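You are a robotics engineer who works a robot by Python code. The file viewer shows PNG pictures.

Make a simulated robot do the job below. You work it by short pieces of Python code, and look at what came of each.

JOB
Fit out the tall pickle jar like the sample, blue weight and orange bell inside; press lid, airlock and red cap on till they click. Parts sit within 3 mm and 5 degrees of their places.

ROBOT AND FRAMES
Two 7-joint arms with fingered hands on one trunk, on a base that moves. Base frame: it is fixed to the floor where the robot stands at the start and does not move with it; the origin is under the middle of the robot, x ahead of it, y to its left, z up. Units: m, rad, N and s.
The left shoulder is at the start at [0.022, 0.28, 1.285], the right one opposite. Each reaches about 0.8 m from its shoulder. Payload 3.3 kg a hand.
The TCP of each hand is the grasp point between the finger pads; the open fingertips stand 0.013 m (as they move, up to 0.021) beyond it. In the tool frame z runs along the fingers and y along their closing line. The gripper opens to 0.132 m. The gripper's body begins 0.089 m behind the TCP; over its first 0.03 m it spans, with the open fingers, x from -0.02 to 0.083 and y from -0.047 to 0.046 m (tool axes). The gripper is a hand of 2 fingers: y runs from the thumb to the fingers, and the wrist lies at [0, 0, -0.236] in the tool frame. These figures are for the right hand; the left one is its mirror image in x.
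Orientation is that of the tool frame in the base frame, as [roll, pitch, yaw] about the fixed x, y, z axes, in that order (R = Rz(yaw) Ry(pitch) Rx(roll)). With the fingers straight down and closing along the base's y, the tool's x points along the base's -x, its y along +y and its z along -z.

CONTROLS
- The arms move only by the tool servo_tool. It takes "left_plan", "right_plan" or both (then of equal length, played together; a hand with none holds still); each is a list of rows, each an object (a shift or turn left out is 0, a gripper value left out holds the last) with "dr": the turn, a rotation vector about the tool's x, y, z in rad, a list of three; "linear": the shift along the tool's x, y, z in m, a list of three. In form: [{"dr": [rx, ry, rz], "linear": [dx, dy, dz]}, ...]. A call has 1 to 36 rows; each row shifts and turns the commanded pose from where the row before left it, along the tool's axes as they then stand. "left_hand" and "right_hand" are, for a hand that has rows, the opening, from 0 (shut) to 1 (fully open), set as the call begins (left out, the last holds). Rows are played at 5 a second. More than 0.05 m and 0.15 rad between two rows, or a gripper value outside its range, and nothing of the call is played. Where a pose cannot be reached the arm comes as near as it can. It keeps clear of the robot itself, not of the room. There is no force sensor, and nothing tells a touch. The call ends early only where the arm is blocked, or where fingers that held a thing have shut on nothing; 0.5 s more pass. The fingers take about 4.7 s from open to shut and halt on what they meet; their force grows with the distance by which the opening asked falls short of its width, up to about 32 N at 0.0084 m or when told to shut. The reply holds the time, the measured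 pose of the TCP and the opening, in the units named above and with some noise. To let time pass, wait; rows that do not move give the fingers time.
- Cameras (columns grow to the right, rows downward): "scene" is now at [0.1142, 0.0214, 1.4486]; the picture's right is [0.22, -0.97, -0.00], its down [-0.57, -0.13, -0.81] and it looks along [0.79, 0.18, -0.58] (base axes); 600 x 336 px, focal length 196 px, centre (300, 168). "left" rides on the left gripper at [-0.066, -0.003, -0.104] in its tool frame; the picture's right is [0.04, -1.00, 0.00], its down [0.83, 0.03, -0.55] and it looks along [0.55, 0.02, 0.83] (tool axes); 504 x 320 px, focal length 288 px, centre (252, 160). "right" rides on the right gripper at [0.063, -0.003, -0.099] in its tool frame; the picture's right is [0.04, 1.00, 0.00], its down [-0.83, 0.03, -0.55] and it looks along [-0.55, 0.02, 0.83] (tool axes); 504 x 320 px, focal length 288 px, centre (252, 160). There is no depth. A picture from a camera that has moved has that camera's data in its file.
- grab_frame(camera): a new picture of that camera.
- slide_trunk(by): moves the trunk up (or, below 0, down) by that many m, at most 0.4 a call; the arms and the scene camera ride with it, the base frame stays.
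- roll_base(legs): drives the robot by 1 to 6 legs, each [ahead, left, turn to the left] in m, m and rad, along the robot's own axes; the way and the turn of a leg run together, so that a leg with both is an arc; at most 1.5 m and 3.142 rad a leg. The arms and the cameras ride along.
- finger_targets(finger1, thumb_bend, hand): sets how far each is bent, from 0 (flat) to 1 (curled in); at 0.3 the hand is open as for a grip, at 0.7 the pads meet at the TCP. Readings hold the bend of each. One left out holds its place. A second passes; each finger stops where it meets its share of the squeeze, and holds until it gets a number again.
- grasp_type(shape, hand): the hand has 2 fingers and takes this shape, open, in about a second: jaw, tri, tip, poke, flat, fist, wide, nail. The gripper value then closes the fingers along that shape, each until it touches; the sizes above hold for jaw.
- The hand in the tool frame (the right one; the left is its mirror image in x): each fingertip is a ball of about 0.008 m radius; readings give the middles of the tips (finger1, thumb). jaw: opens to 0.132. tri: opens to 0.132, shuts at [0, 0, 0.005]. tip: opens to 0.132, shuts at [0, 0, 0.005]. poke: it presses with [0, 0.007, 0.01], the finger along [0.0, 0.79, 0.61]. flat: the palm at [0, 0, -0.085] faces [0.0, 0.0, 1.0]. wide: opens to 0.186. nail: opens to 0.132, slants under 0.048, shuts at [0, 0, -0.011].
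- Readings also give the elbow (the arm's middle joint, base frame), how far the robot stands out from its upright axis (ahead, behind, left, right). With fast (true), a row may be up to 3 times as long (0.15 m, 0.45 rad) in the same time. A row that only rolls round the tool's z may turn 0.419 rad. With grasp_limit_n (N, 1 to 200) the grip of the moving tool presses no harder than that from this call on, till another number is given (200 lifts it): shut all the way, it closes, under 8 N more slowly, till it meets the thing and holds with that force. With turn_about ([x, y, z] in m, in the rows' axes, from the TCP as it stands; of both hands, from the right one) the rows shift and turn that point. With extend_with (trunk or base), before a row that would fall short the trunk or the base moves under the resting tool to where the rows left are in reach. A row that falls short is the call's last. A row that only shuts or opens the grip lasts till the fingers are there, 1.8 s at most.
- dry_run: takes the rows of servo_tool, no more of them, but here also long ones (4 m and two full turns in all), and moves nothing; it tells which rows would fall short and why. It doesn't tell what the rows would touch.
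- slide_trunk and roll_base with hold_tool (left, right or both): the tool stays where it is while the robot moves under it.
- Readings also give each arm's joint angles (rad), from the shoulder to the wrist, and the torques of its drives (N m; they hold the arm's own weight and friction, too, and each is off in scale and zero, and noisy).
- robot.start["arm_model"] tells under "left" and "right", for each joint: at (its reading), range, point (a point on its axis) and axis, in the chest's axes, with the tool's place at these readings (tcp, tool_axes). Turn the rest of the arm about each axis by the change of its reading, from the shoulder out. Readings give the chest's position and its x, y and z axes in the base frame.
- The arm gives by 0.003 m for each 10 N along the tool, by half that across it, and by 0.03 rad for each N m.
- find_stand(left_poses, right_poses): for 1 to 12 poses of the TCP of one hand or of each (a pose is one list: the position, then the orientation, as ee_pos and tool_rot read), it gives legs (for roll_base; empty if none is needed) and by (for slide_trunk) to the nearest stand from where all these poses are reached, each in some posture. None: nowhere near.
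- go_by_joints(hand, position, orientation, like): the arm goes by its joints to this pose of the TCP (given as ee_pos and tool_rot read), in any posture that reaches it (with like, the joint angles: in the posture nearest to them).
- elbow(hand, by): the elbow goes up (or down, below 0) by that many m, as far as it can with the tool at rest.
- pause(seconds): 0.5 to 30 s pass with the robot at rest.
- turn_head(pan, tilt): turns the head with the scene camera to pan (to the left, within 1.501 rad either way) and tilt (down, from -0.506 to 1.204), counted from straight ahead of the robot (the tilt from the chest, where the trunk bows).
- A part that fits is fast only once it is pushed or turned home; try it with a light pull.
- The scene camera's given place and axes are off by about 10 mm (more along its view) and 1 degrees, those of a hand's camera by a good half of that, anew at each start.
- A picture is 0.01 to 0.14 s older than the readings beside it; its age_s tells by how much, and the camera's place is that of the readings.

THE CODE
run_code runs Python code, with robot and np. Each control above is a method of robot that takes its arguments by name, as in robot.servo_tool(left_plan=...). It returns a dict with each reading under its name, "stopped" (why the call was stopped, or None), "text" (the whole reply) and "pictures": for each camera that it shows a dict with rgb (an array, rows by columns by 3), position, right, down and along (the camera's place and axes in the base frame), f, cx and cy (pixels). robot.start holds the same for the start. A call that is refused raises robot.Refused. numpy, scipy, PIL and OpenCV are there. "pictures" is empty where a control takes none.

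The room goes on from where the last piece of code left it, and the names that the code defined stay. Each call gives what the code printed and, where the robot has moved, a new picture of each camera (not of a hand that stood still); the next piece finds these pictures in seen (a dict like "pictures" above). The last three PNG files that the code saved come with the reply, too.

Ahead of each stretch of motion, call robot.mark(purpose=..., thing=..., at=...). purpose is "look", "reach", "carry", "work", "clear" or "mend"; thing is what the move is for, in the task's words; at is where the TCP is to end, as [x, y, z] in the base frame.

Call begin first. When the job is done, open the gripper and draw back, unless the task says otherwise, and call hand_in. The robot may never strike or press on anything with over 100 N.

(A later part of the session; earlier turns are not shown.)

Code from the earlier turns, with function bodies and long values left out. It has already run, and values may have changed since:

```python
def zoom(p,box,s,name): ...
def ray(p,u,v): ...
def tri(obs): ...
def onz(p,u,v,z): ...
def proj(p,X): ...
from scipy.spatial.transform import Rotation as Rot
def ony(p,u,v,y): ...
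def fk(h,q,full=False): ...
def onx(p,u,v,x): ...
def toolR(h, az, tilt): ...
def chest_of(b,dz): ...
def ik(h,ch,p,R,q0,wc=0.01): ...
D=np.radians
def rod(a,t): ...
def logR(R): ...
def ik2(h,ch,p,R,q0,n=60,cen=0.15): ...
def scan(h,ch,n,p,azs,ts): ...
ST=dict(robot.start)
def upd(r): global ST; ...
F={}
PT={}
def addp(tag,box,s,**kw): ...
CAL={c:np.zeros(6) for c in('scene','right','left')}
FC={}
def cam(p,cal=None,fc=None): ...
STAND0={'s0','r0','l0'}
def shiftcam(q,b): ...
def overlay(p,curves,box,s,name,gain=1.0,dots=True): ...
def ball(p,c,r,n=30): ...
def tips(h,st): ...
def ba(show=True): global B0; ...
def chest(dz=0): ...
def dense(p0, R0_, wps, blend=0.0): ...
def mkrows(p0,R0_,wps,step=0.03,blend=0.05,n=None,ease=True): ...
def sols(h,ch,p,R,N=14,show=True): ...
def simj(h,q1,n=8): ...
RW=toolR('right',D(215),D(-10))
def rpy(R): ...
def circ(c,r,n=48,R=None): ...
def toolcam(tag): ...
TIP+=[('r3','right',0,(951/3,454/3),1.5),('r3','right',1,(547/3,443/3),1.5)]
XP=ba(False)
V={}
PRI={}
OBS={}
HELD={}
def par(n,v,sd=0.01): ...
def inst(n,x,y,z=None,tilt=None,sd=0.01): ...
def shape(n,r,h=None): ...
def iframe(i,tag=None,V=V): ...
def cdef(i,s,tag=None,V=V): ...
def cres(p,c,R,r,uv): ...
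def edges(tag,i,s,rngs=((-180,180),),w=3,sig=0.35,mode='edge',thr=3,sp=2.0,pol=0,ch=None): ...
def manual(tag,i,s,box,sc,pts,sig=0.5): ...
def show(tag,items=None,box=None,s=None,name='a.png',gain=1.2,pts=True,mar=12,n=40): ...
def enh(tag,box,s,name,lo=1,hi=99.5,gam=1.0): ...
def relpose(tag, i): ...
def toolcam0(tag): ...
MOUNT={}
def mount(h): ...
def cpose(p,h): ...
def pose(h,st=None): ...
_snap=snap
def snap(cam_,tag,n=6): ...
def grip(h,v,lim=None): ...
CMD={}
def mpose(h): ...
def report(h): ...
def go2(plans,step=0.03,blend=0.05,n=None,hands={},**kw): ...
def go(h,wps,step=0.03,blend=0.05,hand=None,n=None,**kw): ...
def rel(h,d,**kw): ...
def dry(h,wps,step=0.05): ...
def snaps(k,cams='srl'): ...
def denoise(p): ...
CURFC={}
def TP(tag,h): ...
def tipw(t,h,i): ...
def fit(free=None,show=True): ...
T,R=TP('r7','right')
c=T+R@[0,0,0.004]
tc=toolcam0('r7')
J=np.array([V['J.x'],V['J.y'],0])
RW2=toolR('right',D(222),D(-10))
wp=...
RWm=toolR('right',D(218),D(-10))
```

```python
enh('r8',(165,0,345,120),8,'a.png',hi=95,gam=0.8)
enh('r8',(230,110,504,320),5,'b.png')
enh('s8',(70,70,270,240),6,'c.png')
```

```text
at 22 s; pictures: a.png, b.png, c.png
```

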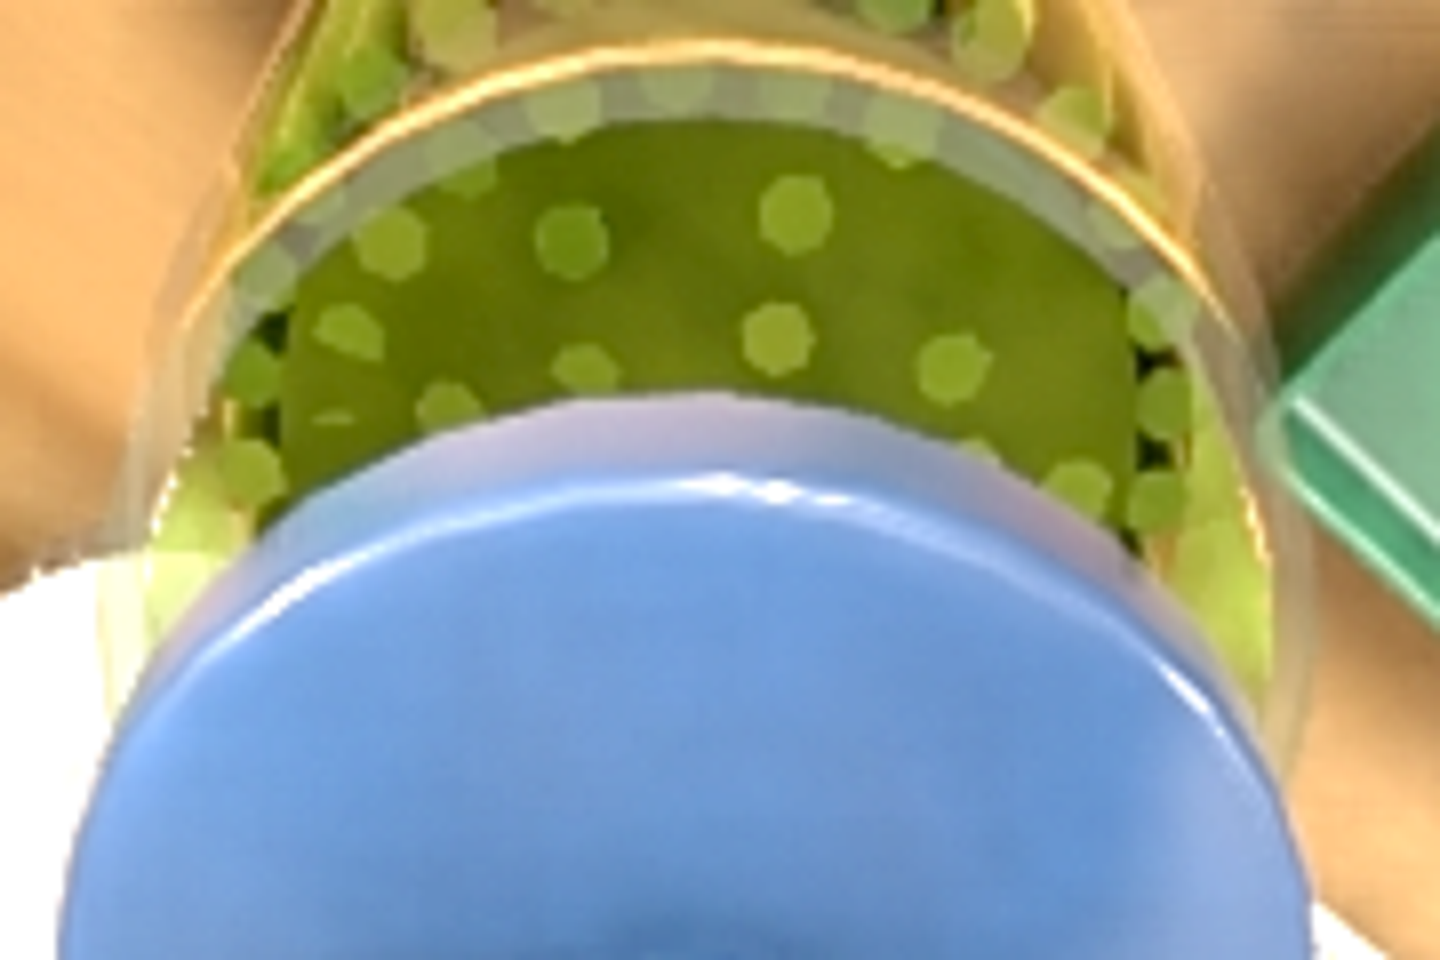

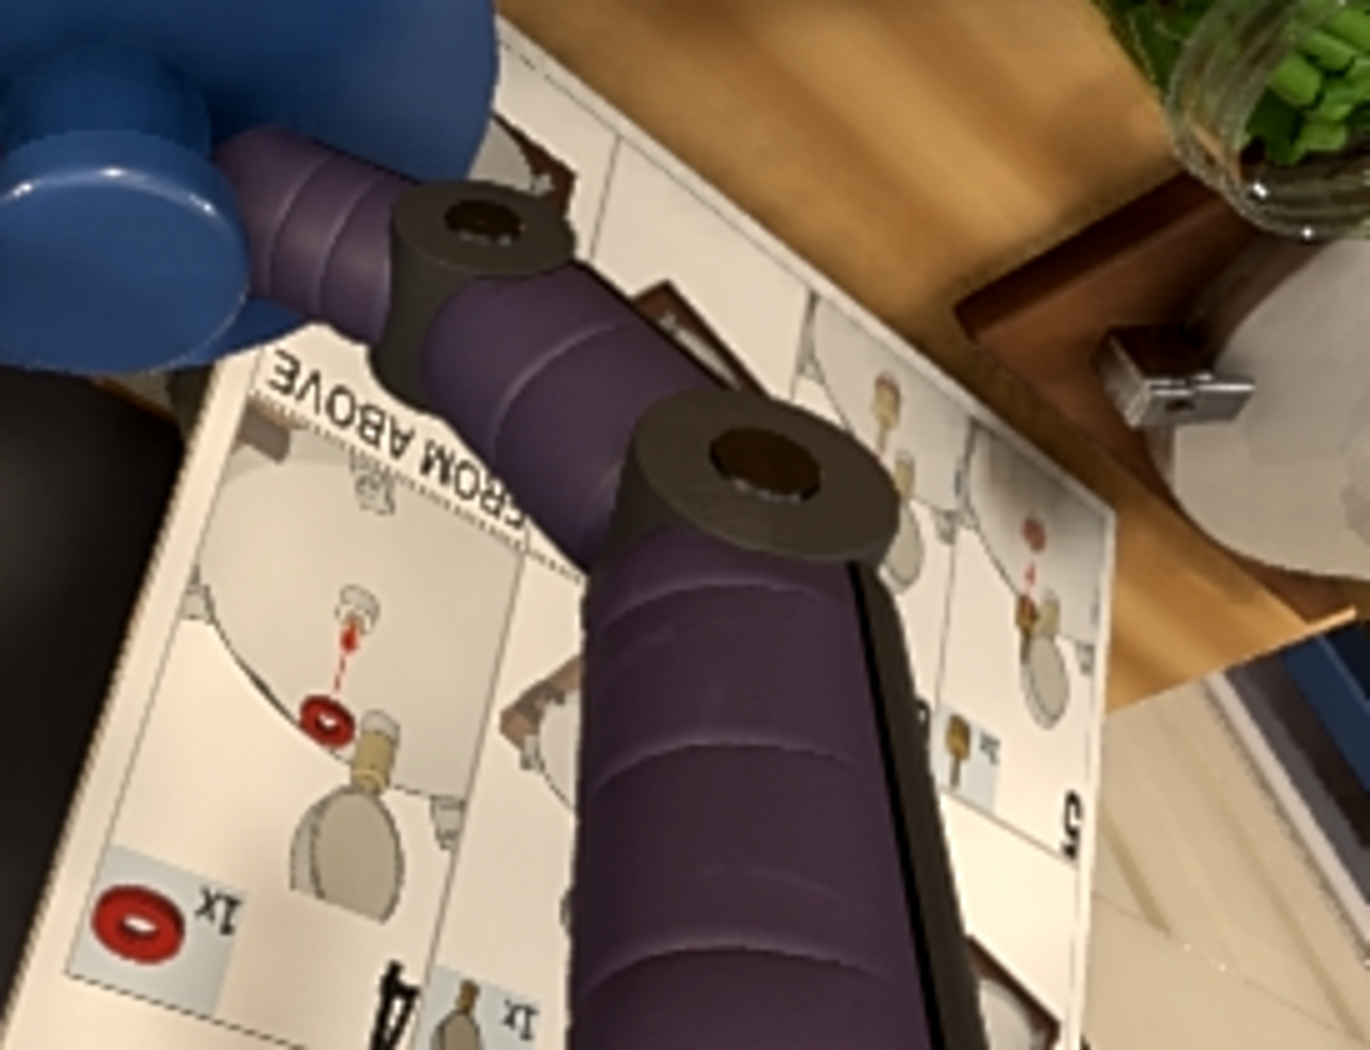

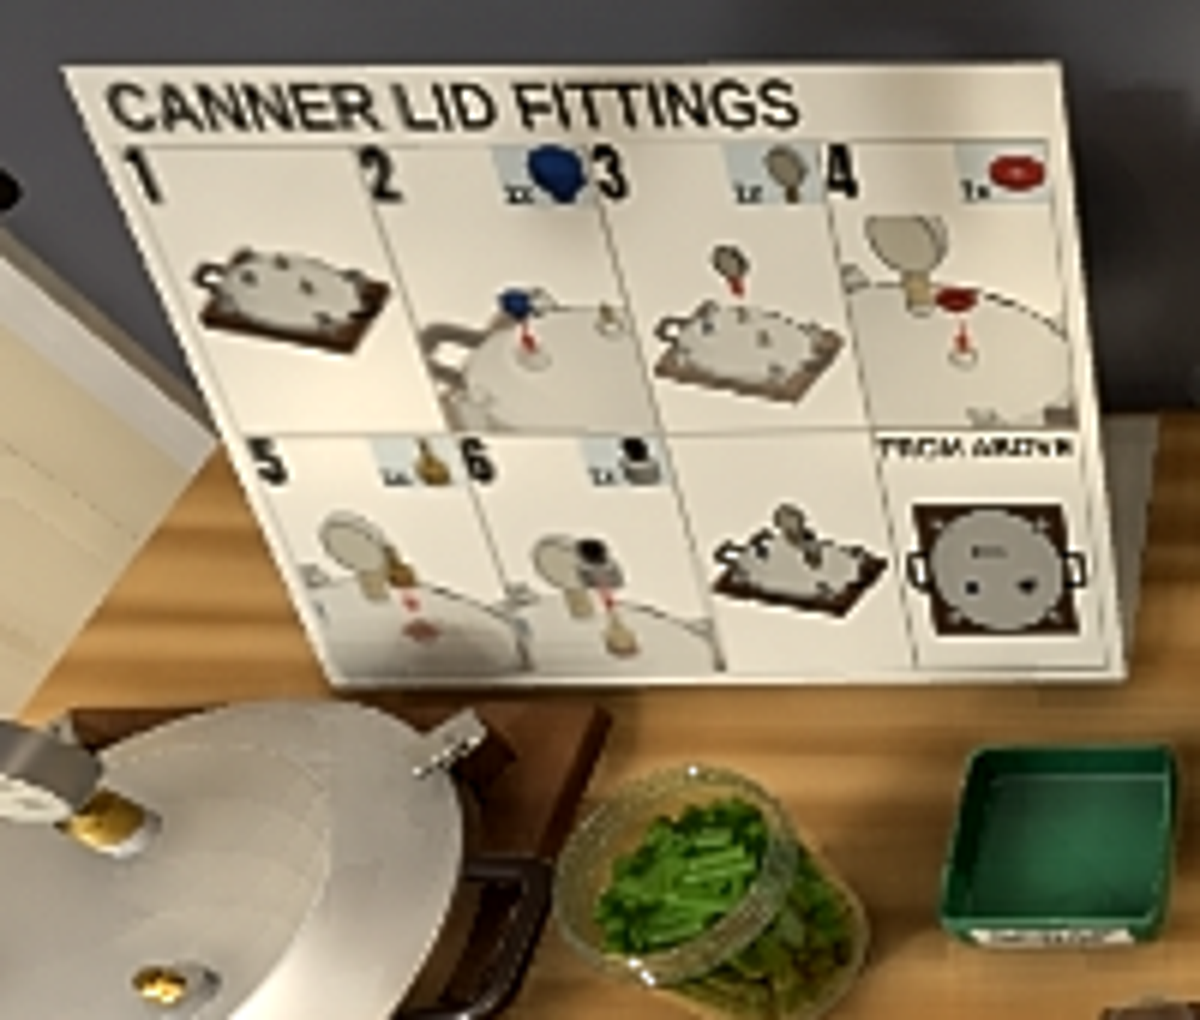

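```python
addp('r8',(230,110),5,signBL=(1116,513),sred=(138,924),sred2=(326,720),sred3=(1033,536),cbFR=(973,340))
addp('s8',(70,70),6,signBL=(334,682),sred=(1017,173),sred2=(956,299),sred3=(421,629),cbFR=(597,704),signTR=(1059,61),signBR=(1127,678))
shape('ji',0.0445,0.1844)
manual('r8','J','jr',(165,0),8,[(99,620),(104,700),(110,510),(135,400),(1316,600),(1308,700),(1303,510),(1298,750)],0.3)
manual('r8','J','ji',(165,0),8,[(700,117),(560,136),(400,200),(290,298),(205,415),(148,570),(150,640),(850,128),(1000,192),(1125,288),(1210,410),(1270,570),(1272,680)],0.3)
V['SW.x'],V['SW.y']=V['SL.x'],V['SL.y']
edges('r8','SL','lt',[(-170,-30)],3);edges('r8','SL','lb',[(-75,-20)],3)
edges('r8','Wh','wb',[(-75,75)],3,ch=[-.5,-.5,1]);edges('r8','Wh','wt',[(85,100),(-100,-85)],3,ch=[-1,0,1])
edges('s8','Wh','wb',[(-70,70)],3,ch=[-.5,-.5,1]);edges('s8','Wh','wt',[(80,115),(-100,-80),(170,200)],3,ch=[-1,0,1])
fit(show=['Wh','J','j','zt','SL'])
show('r8',box=(0,0,340,200),s=4,gain=1.5);show('s8',[('Wh','wb'),('Wh','wt'),('Wh','wk'),('J','jr')],name='b.png')
print('weight rel jar',iframe('Wh','r8')[0]-iframe('J')[0],iframe('Wh','r8')[1][:,2])
```

```text
scene [ 0.0044  0.0134  0.006  -0.006   0.0074  0.013 ] [0.001  0.001  0.0006 0.002  0.0015 0.0014]
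right [ 0.0017 -0.0008 -0.0179  0.0086  0.0007  0.0025] [0.0004 0.0004 0.0007 0.0014 0.0014 0.0014]
left [ 0.0028  0.0017 -0.0049  0.0035  0.0053  0.0064] [0.0008 0.0008 0.0008 0.0039 0.0034 0.0028]
zt 0.8620(0.9); SL.x 0.8102(0.7); SL.y 0.1566(0.6); SL.z 1.0373(0.7); J.x 0.6423(0.8); J.y 0.2715(0.8); jr.r 0.0472(0.4); jr.h 0.1860(1.3); jb.r 0.0476(1.0); jb.h 0.0032(1.7); Wh.x 0.8180(0.6); Wh.y 0.0293(0.4); Wh.z 0.9085(0.7); Wh.a -0.0213(5.7); Wh.b 0.0119(6.9); ji.r 0.0435(0.4); ji.h 0.1867(1.5)
res r3/W/wb:0.42 s0/J/jr:0.40 r1/J/jb:0.37 r4/W/wb:0.46 r4/W/wk:0.40 r7/Wh/wk:0.51 r8/J/ji:0.44
a.png r8 (0, 0, 340, 200) 4
b.png s8 (261, 118, 325, 186) 14
weight rel jar [ 0.0016 -0.0003  0.2202] [0.0062 0.0232 0.9997]
at 22 s; pictures: a.png, b.png
```

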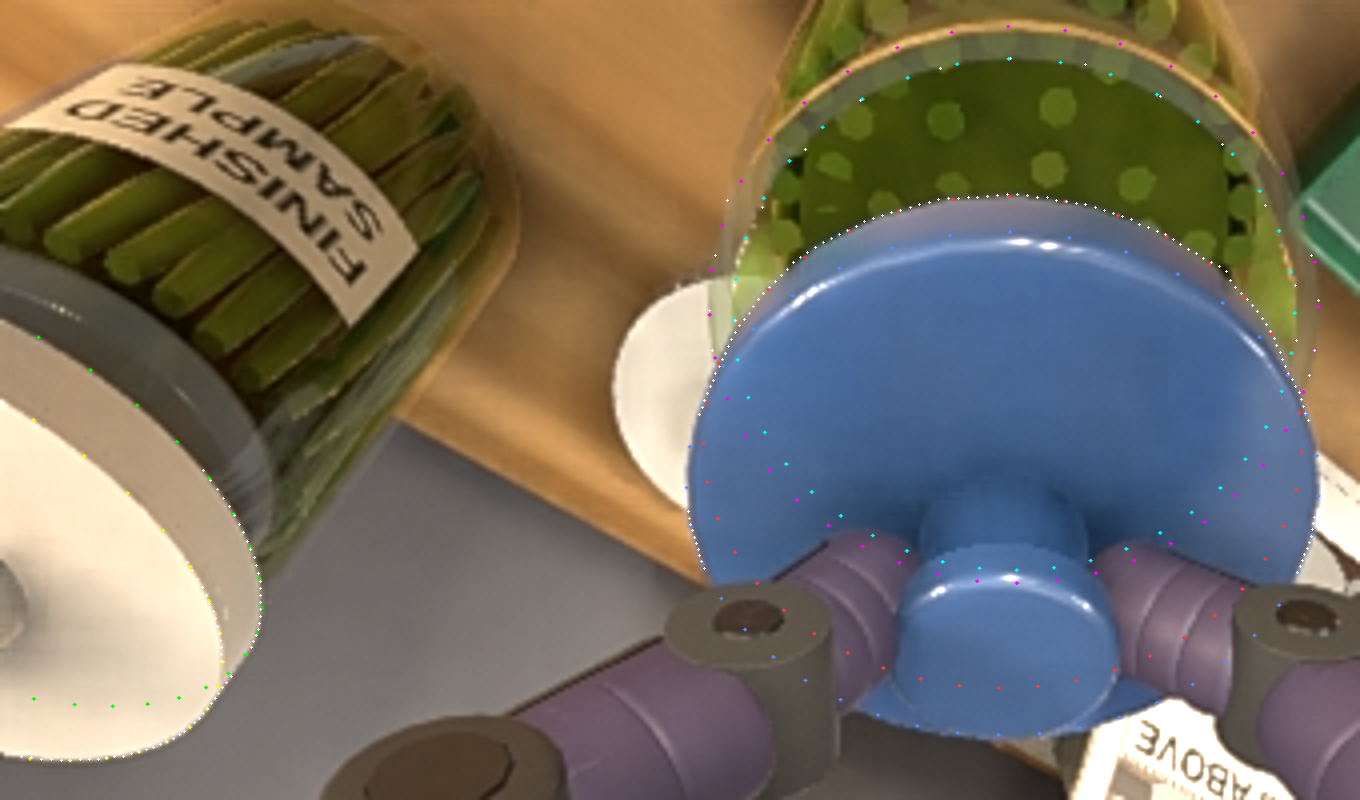

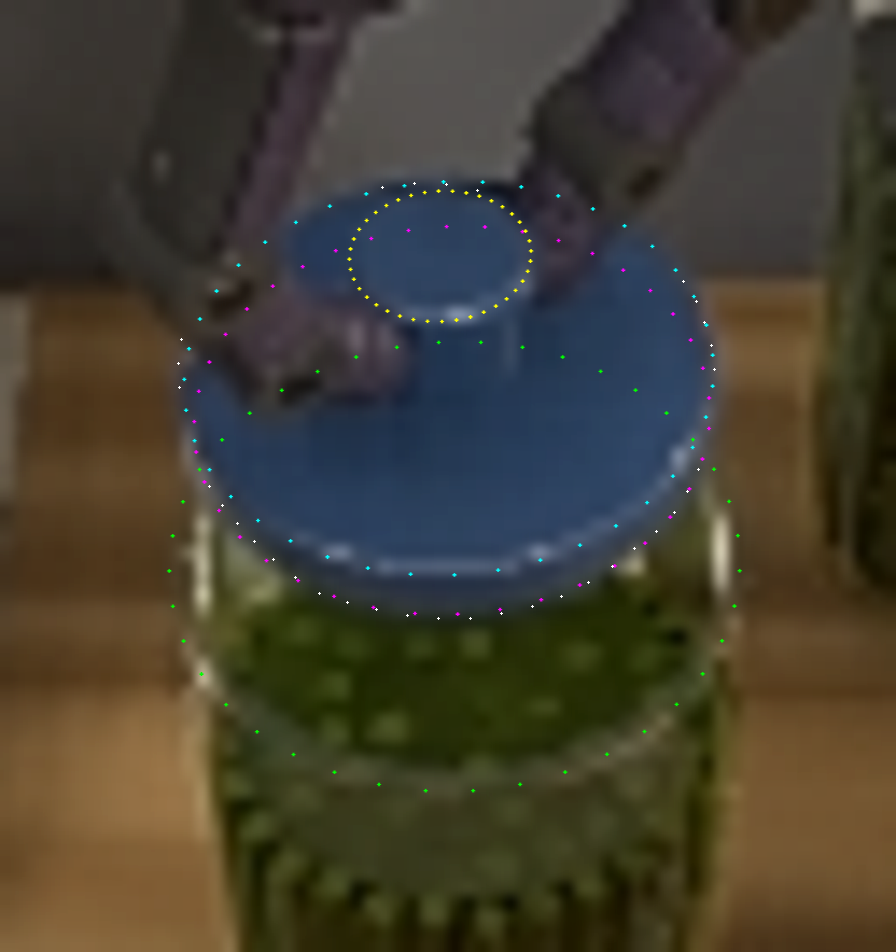

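```python
T,R=CMD['right'];d=np.array([-0.0016,0.0003,0])-0.0006*R[:,1]
go('right',[(T+d+[0,0,-0.025],R),(T+d+[0,0,-0.0725],R)],step=0.012)
snaps(9,'sr')
show('r9',[('J','jr'),('J','ji'),('Wh','wb')],box=(110,40,400,260),s=5,gain=1.5)
show('s9',[('Wh','wb'),('J','jr')],name='b.png',gain=1.6)
```

```text
["right joints allow a turn about the tool's z of: [1.92, -2.269]"]
8 rows right cmd [0.6421 0.2712 1.0375] cam-cmd [-3.  -0.   2.5] ee-cmd [-1.6  0.8  1.2] rot [ 0.7 -2.2 -3.4] gap 0.0201 [0.66, 0.64] q [2.012, -0.119, -1.888, 1.616, -1.1, 0.25, 1.136] chest z 1.2838 t 24.4
a.png r9 (110, 40, 400, 260) 5
b.png s9 (261, 130, 325, 193) 14
at 24 s; pictures: scene, right, a.png, b.png
```

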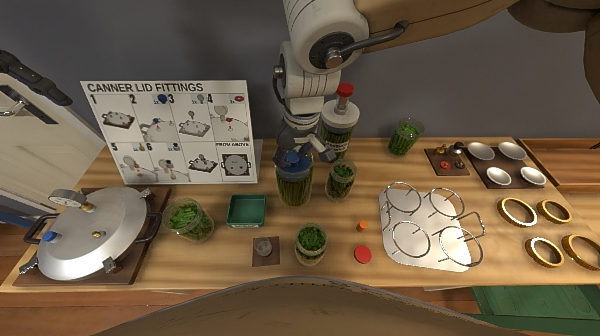

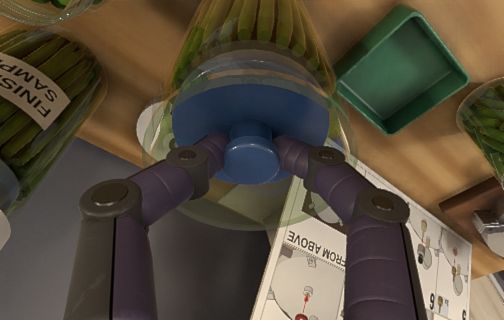

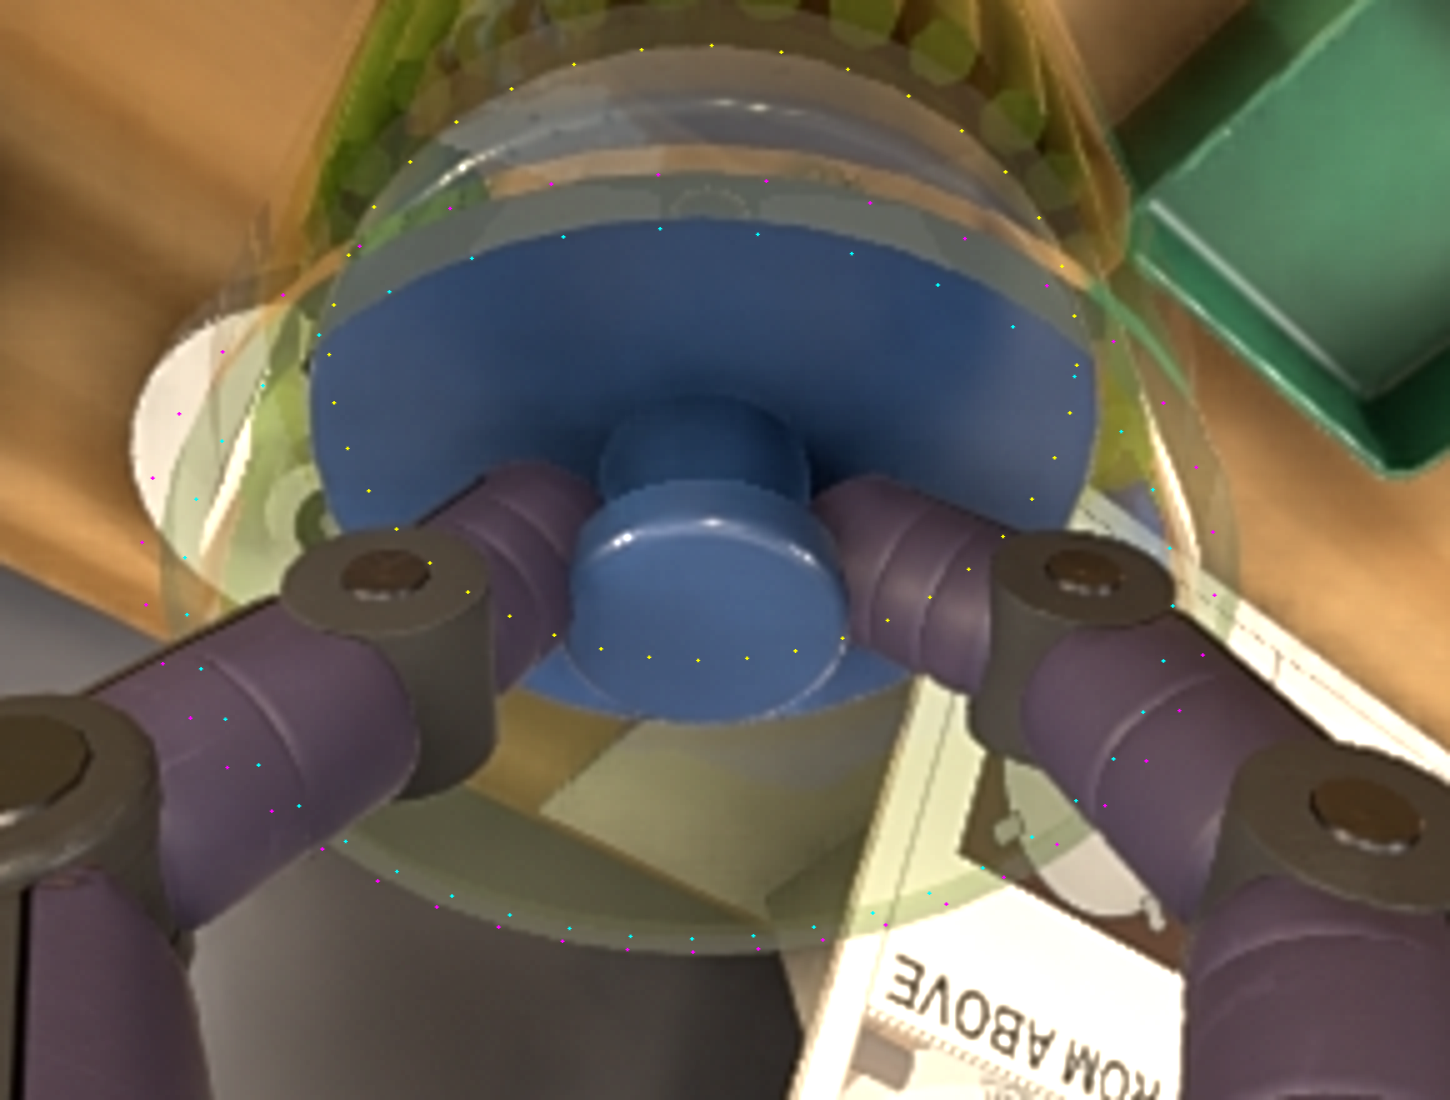

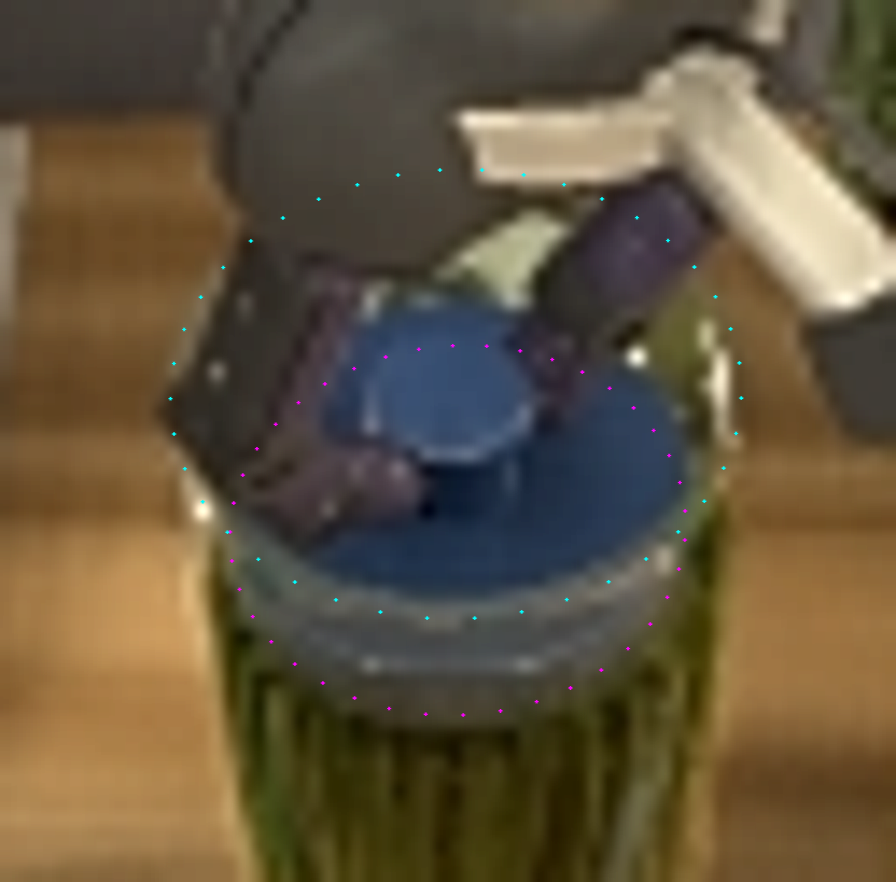

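```python
manual('r9','J','jr',(110,40),5,[(160,560),(168,480),(200,400),(165,620),(1238,600),(1232,520),(1205,430),(700,954),(560,937),(420,894),(330,845),(830,944),(930,918),(1000,889)],0.35)
manual('r9','J','ji',(110,40),5,[(700,218),(560,233),(420,274),(320,334),(850,238),(980,288),(1085,355),(700,927),(560,911),(420,868),(900,901)],0.35)
edges('r9','Wh','wt',[(80,100),(-100,-80)],3,ch=[-.5,-.5,1]);edges('r9','Wh','wb',[(-40,40)],2)
addp('r9',(0,0),1,signBL=(472.3,244.2))
PT['signBL'].pop('r9')
fit(show=['Wh','J','j','zt','SL'])
print(FC['r9'])
c,R=iframe('Wh','r9');d=c-iframe('J')[0];print('weight rel jar',d,CMD['right'][1].T@np.r_[d[:2],0],c,R[:,2])
V['SW.x'],V['SW.y']=V['SL.x'],V['SL.y'];V['SW.z']=1.0065
edges('r2','SW','wb',[(-20,60)],3,ch=[0,0,1]);edges('r8','SW','wb',[(-60,-20)],3,ch=[0,0,1]);fit(['SW.z'])
for k in [k for k in OBS if k[1]=='SW']:OBS.pop(k)
```

```text
scene [ 0.0043  0.0138  0.0059 -0.0056  0.0075  0.0122] [0.001  0.001  0.0006 0.002  0.0015 0.0013]
right [ 0.0017 -0.0009 -0.0179  0.008   0.0003  0.0012] [0.0004 0.0004 0.0007 0.0013 0.0013 0.0013]
left [ 0.0028  0.0017 -0.0048  0.0033  0.0053  0.0067] [0.0008 0.0008 0.0008 0.0039 0.0034 0.0028]
zt 0.8619(0.8); SL.x 0.8101(0.7); SL.y 0.1568(0.5); SL.z 1.0372(0.7); J.x 0.6419(0.7); J.y 0.2716(0.7); jr.r 0.0472(0.3); jr.h 0.1865(1.0); jb.r 0.0473(1.0); jb.h 0.0026(1.6); Wh.x 0.8180(0.6); Wh.y 0.0292(0.4); Wh.z 0.9084(0.7); Wh.a -0.0265(5.3); Wh.b 0.0148(6.4); ji.r 0.0435(0.3); ji.h 0.1860(1.0)
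res r3/W/wb:0.42 s0/J/jr:0.46 r1/J/jb:0.41 r4/W/wb:0.47 r4/W/wk:0.46 r7/Wh/wk:0.51 r8/J/ji:0.37 r9/J/ji:0.45
[-0.001   0.0001  0.0003 -0.0001 -0.0009 -0.0004]
weight rel jar [-0.0006 -0.0002  0.1485] [ 0.0006  0.0002 -0.0001] [0.6413 0.2714 1.0104] [0.0089 0.0275 0.9996]
SW.z 1.0061(0.1)
res r2/SW/wb:0.43 r8/SW/wb:0.58
at 24 s; pictures: none, as the robot has not moved
```

```python
T,R=CMD['right'];y=R[:,1]
rel('right',np.array([0.0005,0.0002,-0.002])-0.0008*y,n=1)
robot.mark(purpose='clear',thing='blue weight',at=[0.642,0.271,1.10])
rel('right',np.array([0,0,0.003])-0.0003*y,n=1,hand=0.19)
snaps(10,'sr');print(ST['right_fingertips'])
show('r10',[('J','jr'),('J','ji'),('Wh','wb'),('Wh','wk')],box=(110,40,400,260),s=5,gain=1.5)
```

```text
["right joints allow a turn about the tool's z of: [1.92, -2.269]"]
1 rows right cmd [0.6431 0.2708 1.0355] cam-cmd [-1.9 -0.3  1.3] ee-cmd [-0.8 -0.2  2.1] rot [ 0.1 -2.6 -3.7] gap 0.0201 [0.66, 0.64] q [2.007, -0.117, -1.894, 1.616, -1.098, 0.243, 1.134] chest z 1.2838 t 24.9
["right joints allow a turn about the tool's z of: [1.92, -2.269]"]
1 rows right cmd [0.6433 0.2705 1.0385] cam-cmd [-2.3 -0.1  1.8] ee-cmd [-0.1 -0.5  0.9] rot [ 1.3 -3.3 -2.3] gap 0.0237 [0.64, 0.63] q [2.011, -0.117, -1.89, 1.613, -1.1, 0.248, 1.131] chest z 1.2838 t 25.6
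[[0.0003, 0.0193, 0.0051], [-0.0007, -0.0202, 0.0033]]
a.png r10 (110, 40, 400, 260) 5
at 26 s; pictures: scene, right, a.png
```

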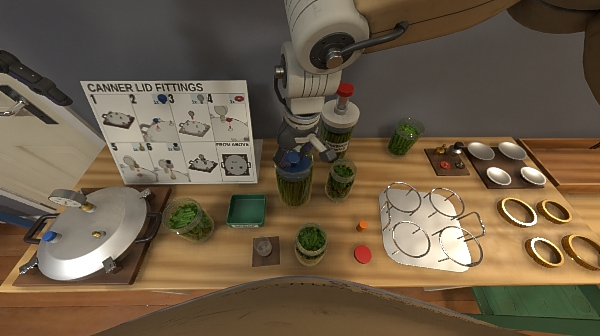

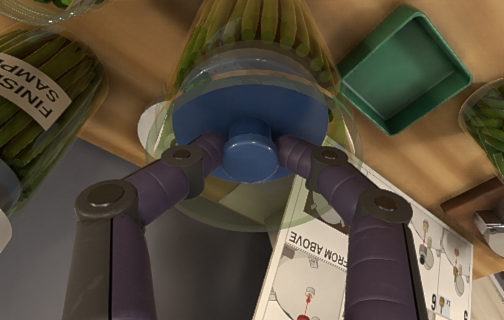

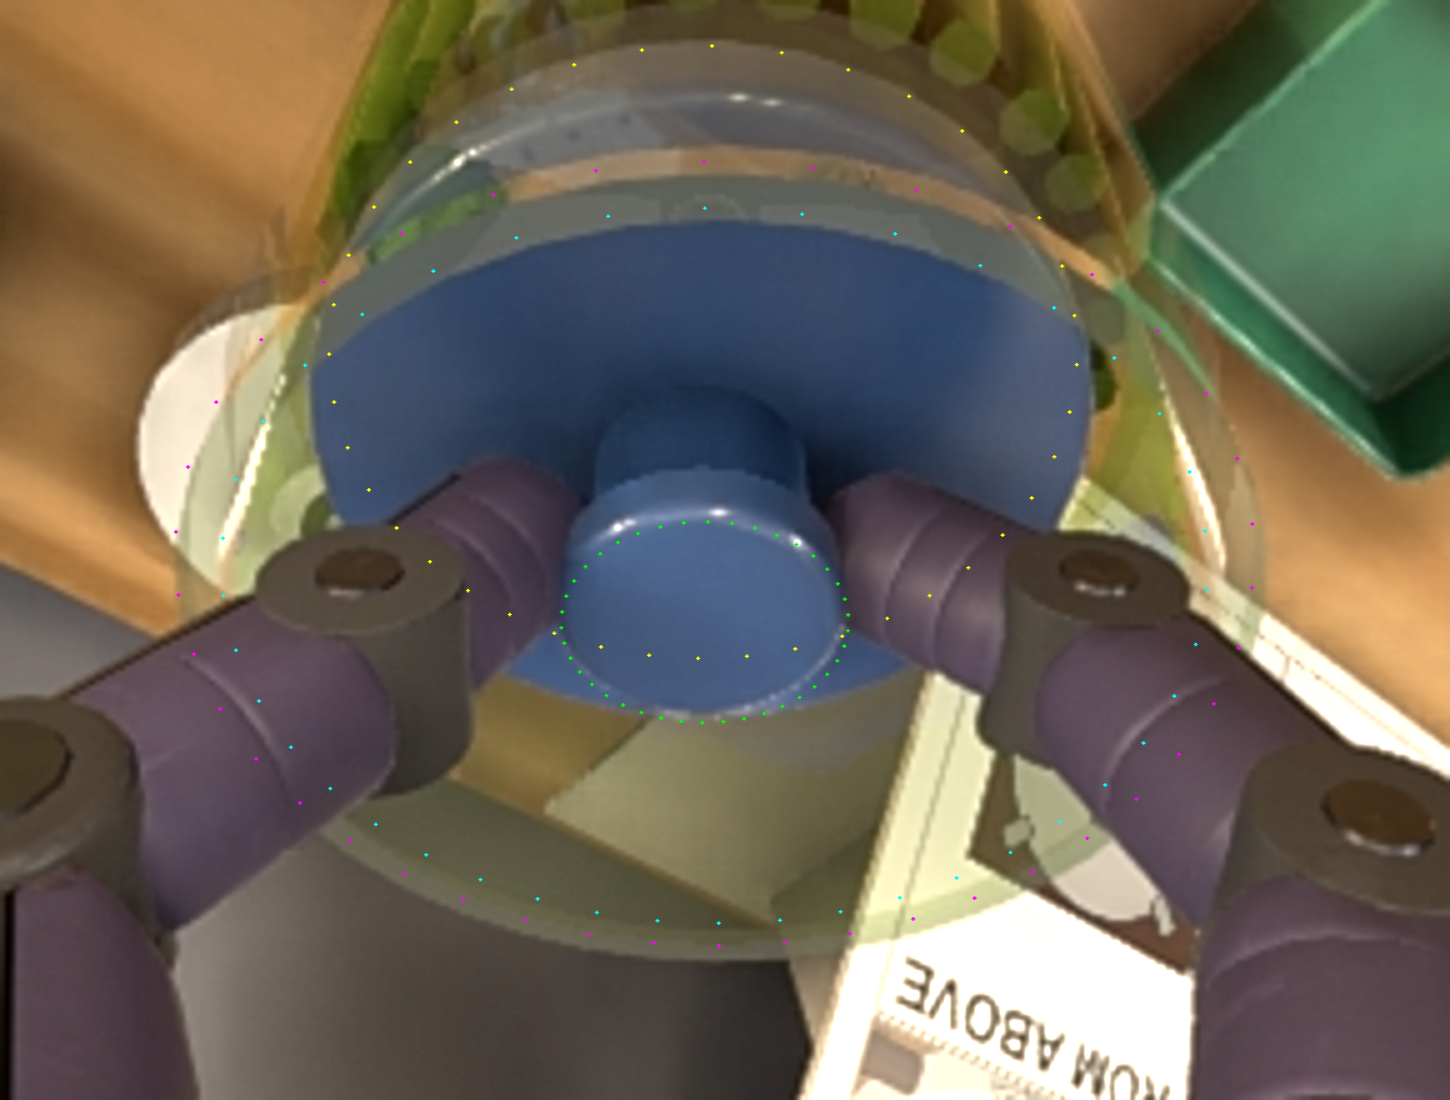

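```python
rel('right',0.0007*y,n=1,hand=0.235)
snaps(11,'sr');print(ST['right_fingertips'])
show('r11',[('J','jr'),('J','ji'),('Wh','wb'),('Wh','wk')],box=(110,40,400,260),s=5,gain=1.5)
```

```text
["right joints allow a turn about the tool's z of: [1.92, -2.269]"]
1 rows right cmd [0.6429 0.2711 1.0385] cam-cmd [-1.6 -1.   2.2] ee-cmd [ 0.5 -1.4  1.3] rot [ 1.3 -3.3 -2.6] gap 0.029 [0.63, 0.61] q [2.011, -0.117, -1.89, 1.613, -1.1, 0.25, 1.131] chest z 1.2838 t 26.4
[[0.0002, 0.0206, 0.004], [0.0, -0.0227, 0.0038]]
a.png r11 (110, 40, 400, 260) 5
at 26 s; pictures: scene, right, a.png
```

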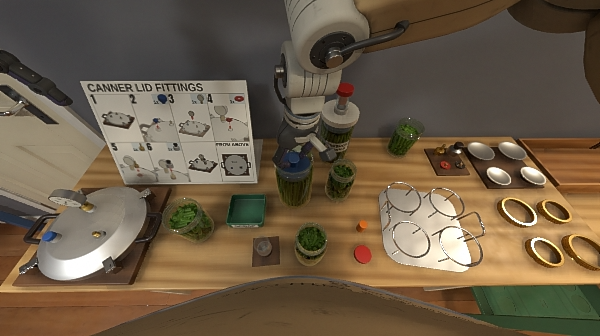

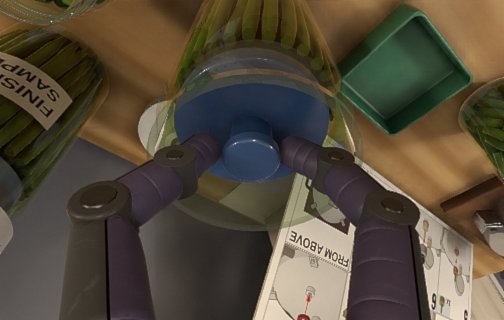

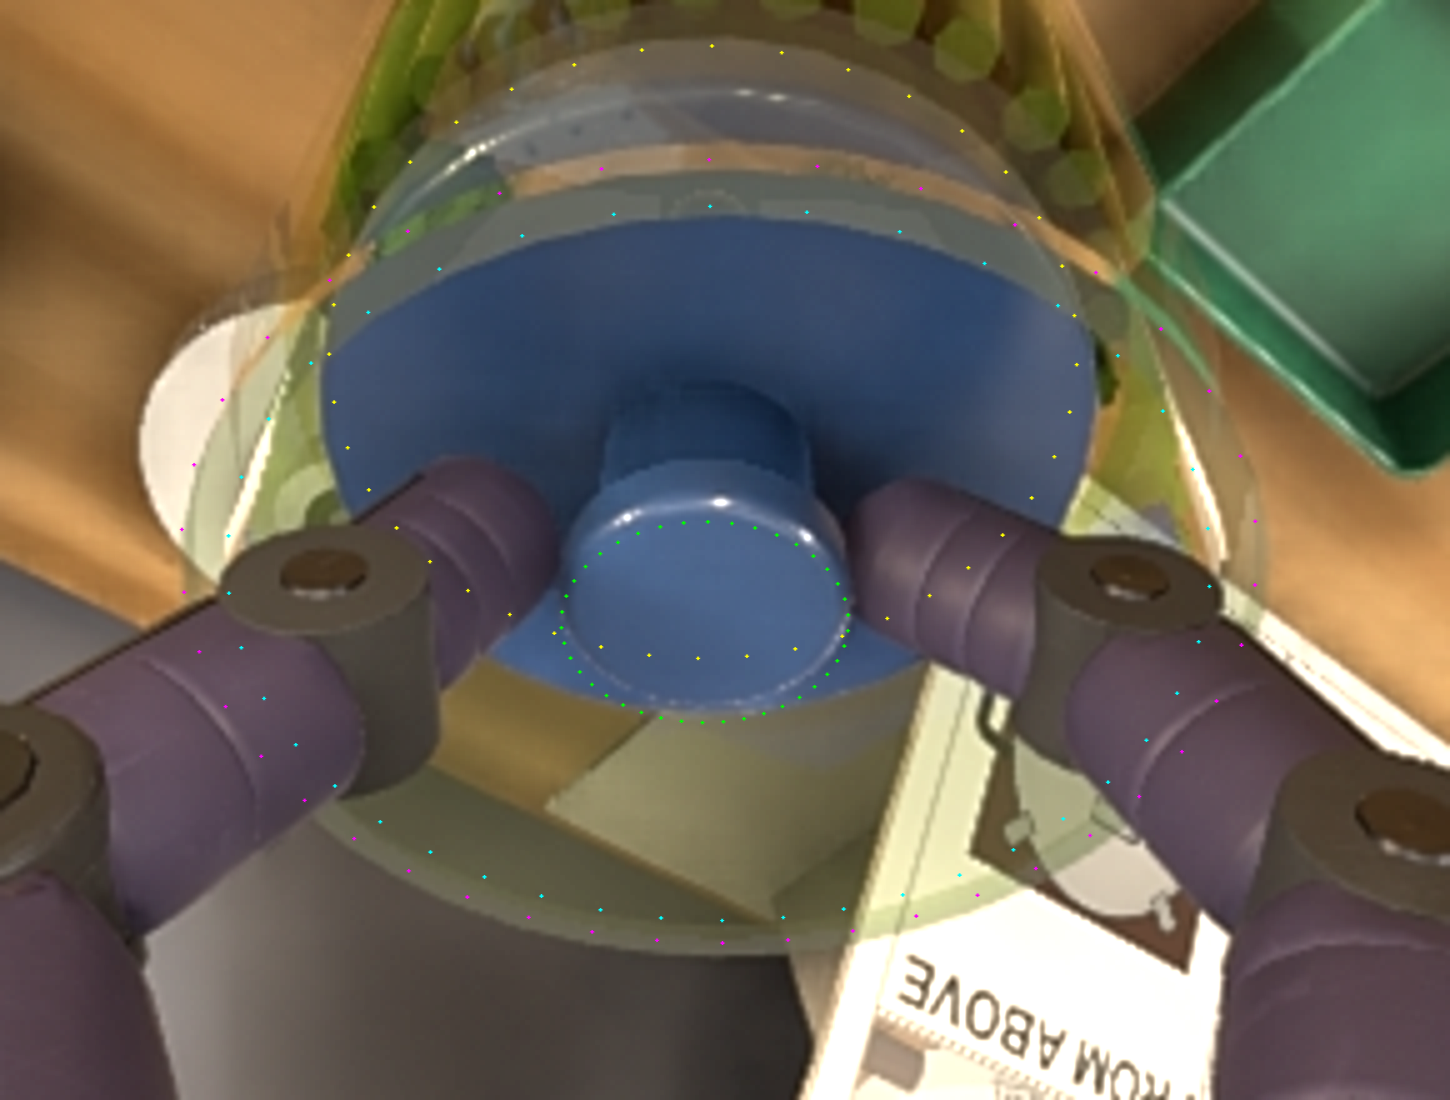

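```python
T,R=CMD['right']
RWAIT=toolR('right',D(243),D(-28));TWAIT=np.array([0.572,0.13,1.07])
dry('right',[(T+[0,0,0.05],R),(np.array([0.62,0.225,1.095]),R),(TWAIT,RWAIT),(np.array([.552,.081,.89]),toolR('right',D(243),D(-12)))],0.03)
for t in(0,12,25):print(t);sols('right',chest(),[.552,.081,.89],toolR('right',D(243),D(-t)),N=5);sols('right',chest(),[.482,.082,.87],toolR('right',D(263),D(-t)),N=5);sols('right',chest(),[.642,.272,1.17],toolR('right',D(243),D(-t)),N=5)
```

```text
15 right hand would fall short: row 9 (row 9: joint 4 at its end (1 is at the shoulder); short by 0.017 m and 0.052 rad; another posture of the arm reaches the last pose; with extend_with the robot looks for a place from which the rows are in reach)
right fingertips at the last pose, as now bent (base frame): [[0.534, 0.091, 0.886], [0.572, 0.072, 0.886]]
0
     [ 1.6   0.34 -2.03  2.14 -1.17 -0.23  0.75] m 0.30 [ 0.61 -0.09  1.28]
     [ 1.51  0.2  -2.11  2.32 -1.19 -0.42  0.69] m 0.20 [ 0.61 -0.05  1.25]
     [ 2.39 -0.32 -2.1   1.19 -1.09  1.    0.54] m 0.08 [0.5  0.09 1.47]
12
     [ 1.45  0.58 -1.91  2.29 -1.14 -0.48  0.6 ] m 0.22 [ 0.58 -0.16  1.24]
     [ 1.33  0.54 -1.97  2.41 -1.14 -0.62  0.37] m 0.11 [ 0.58 -0.15  1.21]
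     [ 2.31 -0.04 -1.84  1.52 -1.08  0.62  0.7 ] m 0.36 [0.54 0.01 1.47]
25
     [ 1.01  0.9  -1.52  2.37 -1.03 -0.66  0.16] m 0.15 [ 0.51 -0.24  1.18]
     [ 0.97  0.95 -1.69  2.41 -0.86 -0.64 -0.27] m 0.10 [ 0.5  -0.25  1.17]
     [-0.37  0.04 -0.34  2.41  0.88 -1.94  2.87] m 0.07 [ 0.24 -0.06  1.  ]
     [ 2.2   0.18 -1.7   1.83 -1.04  0.29  0.81] m 0.43 [ 0.56 -0.05  1.45]
at 26 s; pictures: scene
```

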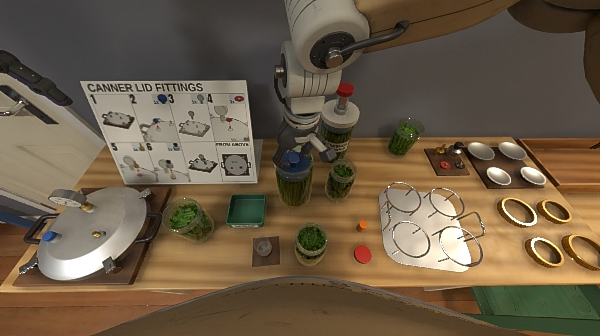

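```python
go('right',[(T+[0,0,0.03],R),(T+[-0.008,-0.012,0.052],R)],hand=0.262,step=0.018)
snaps(12,'sr')
inst('W2',V['J.x'],V['J.y'],1.006,0.02)
show('r12',[('J','jr'),('J','ji'),('W2','wb'),('W2','wt'),('W2','wk')],gain=1.5)
```

```text
["right joints allow a turn about the tool's z of: [1.92, -4.363]"]
5 rows right cmd [0.6349 0.2591 1.0905] cam-cmd [-0.3 -0.3  1.2] ee-cmd [-1.5  0.1  0.5] rot [ 2.  -5.4 -2.7] gap 0.0354 [0.59, 0.59] q [2.119, -0.054, -1.799, 1.674, -1.171, 0.344, 1.145] chest z 1.2838 t 27.7
a.png r12 (167, 21, 347, 190) 5
at 28 s; pictures: scene, right, a.png
```

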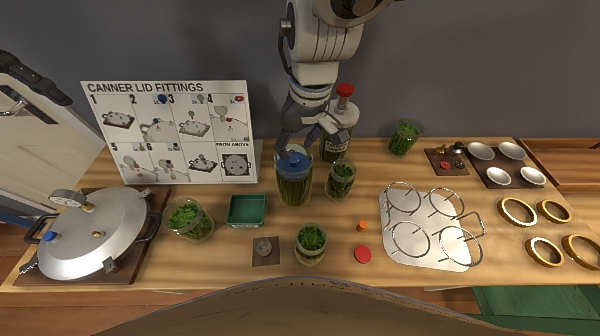

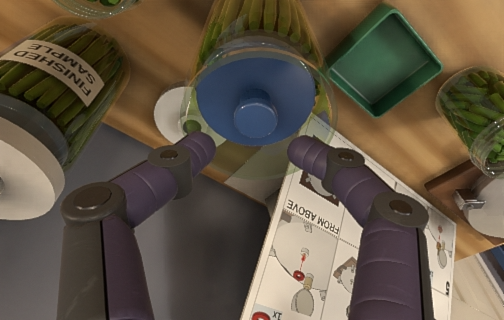

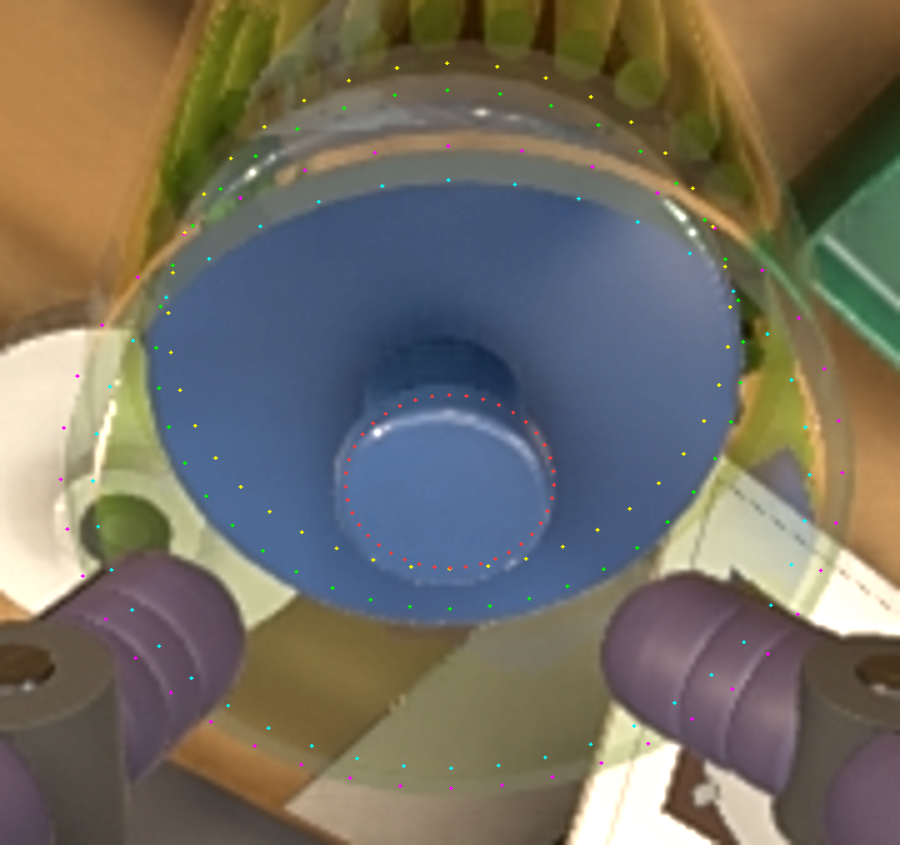

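```python
b=(167,21)
manual('r12','J','jr',b,5,[(66,470),(72,410),(853,480),(848,420),(846,540),(450,793),(330,776),(570,780),(640,753)],0.35)
edges('r12','J','ji',[(-50,50)],3)
edges('r12','W2','wt',[(80,280)],5,ch=[-.5,-.5,1]);manual('r12','W2','wb',b,5,[(450,71),(380,80),(520,79),(590,104)],0.4)
manual('r12','W2','wk',b,5,[(334,495),(554,495),(444,586),(370,563),(520,561)],0.4)
fit(show=['W2','J','j','zt'])
print(iframe('W2')[0]-iframe('J')[0],FC['r12'])
show('r12',gain=1.5);show('s12',[('W2','wb'),('W2','wk'),('J','jr')],name='b.png',gain=1.5)
```

```text
scene [ 0.004   0.0138  0.0058 -0.0057  0.0077  0.0123] [0.0009 0.001  0.0006 0.002  0.0015 0.0013]
right [ 0.0017 -0.0009 -0.0179  0.0082  0.0002  0.0015] [0.0004 0.0004 0.0007 0.0013 0.0013 0.0013]
left [ 0.0029  0.0017 -0.0048  0.0032  0.0049  0.0067] [0.0008 0.0008 0.0008 0.0038 0.0034 0.0028]
zt 0.8618(0.8); J.x 0.6417(0.7); J.y 0.2720(0.6); jr.r 0.0474(0.3); jr.h 0.1866(1.0); jb.r 0.0473(1.0); jb.h 0.0025(1.6); ji.r 0.0436(0.3); ji.h 0.1861(1.0); W2.x 0.6424(0.6); W2.y 0.2705(0.6); W2.z 1.0094(0.9); W2.a -0.0025(5.4); W2.b 0.0006(5.5)
res r3/W/wb:0.40 s0/J/jr:0.44 r1/J/jb:0.44 r4/W/wb:0.46 r4/W/wk:0.48 r7/Wh/wk:0.52 r8/J/ji:0.38 r9/J/ji:0.48
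[ 0.0007 -0.0015  0.1476] [-0.0004 -0.0004  0.0006  0.0001 -0.0003 -0.0001]
a.png r12 (168, 23, 349, 191) 5
b.png s12 (260, 130, 325, 192) 14
at 28 s; pictures: a.png, b.png
```

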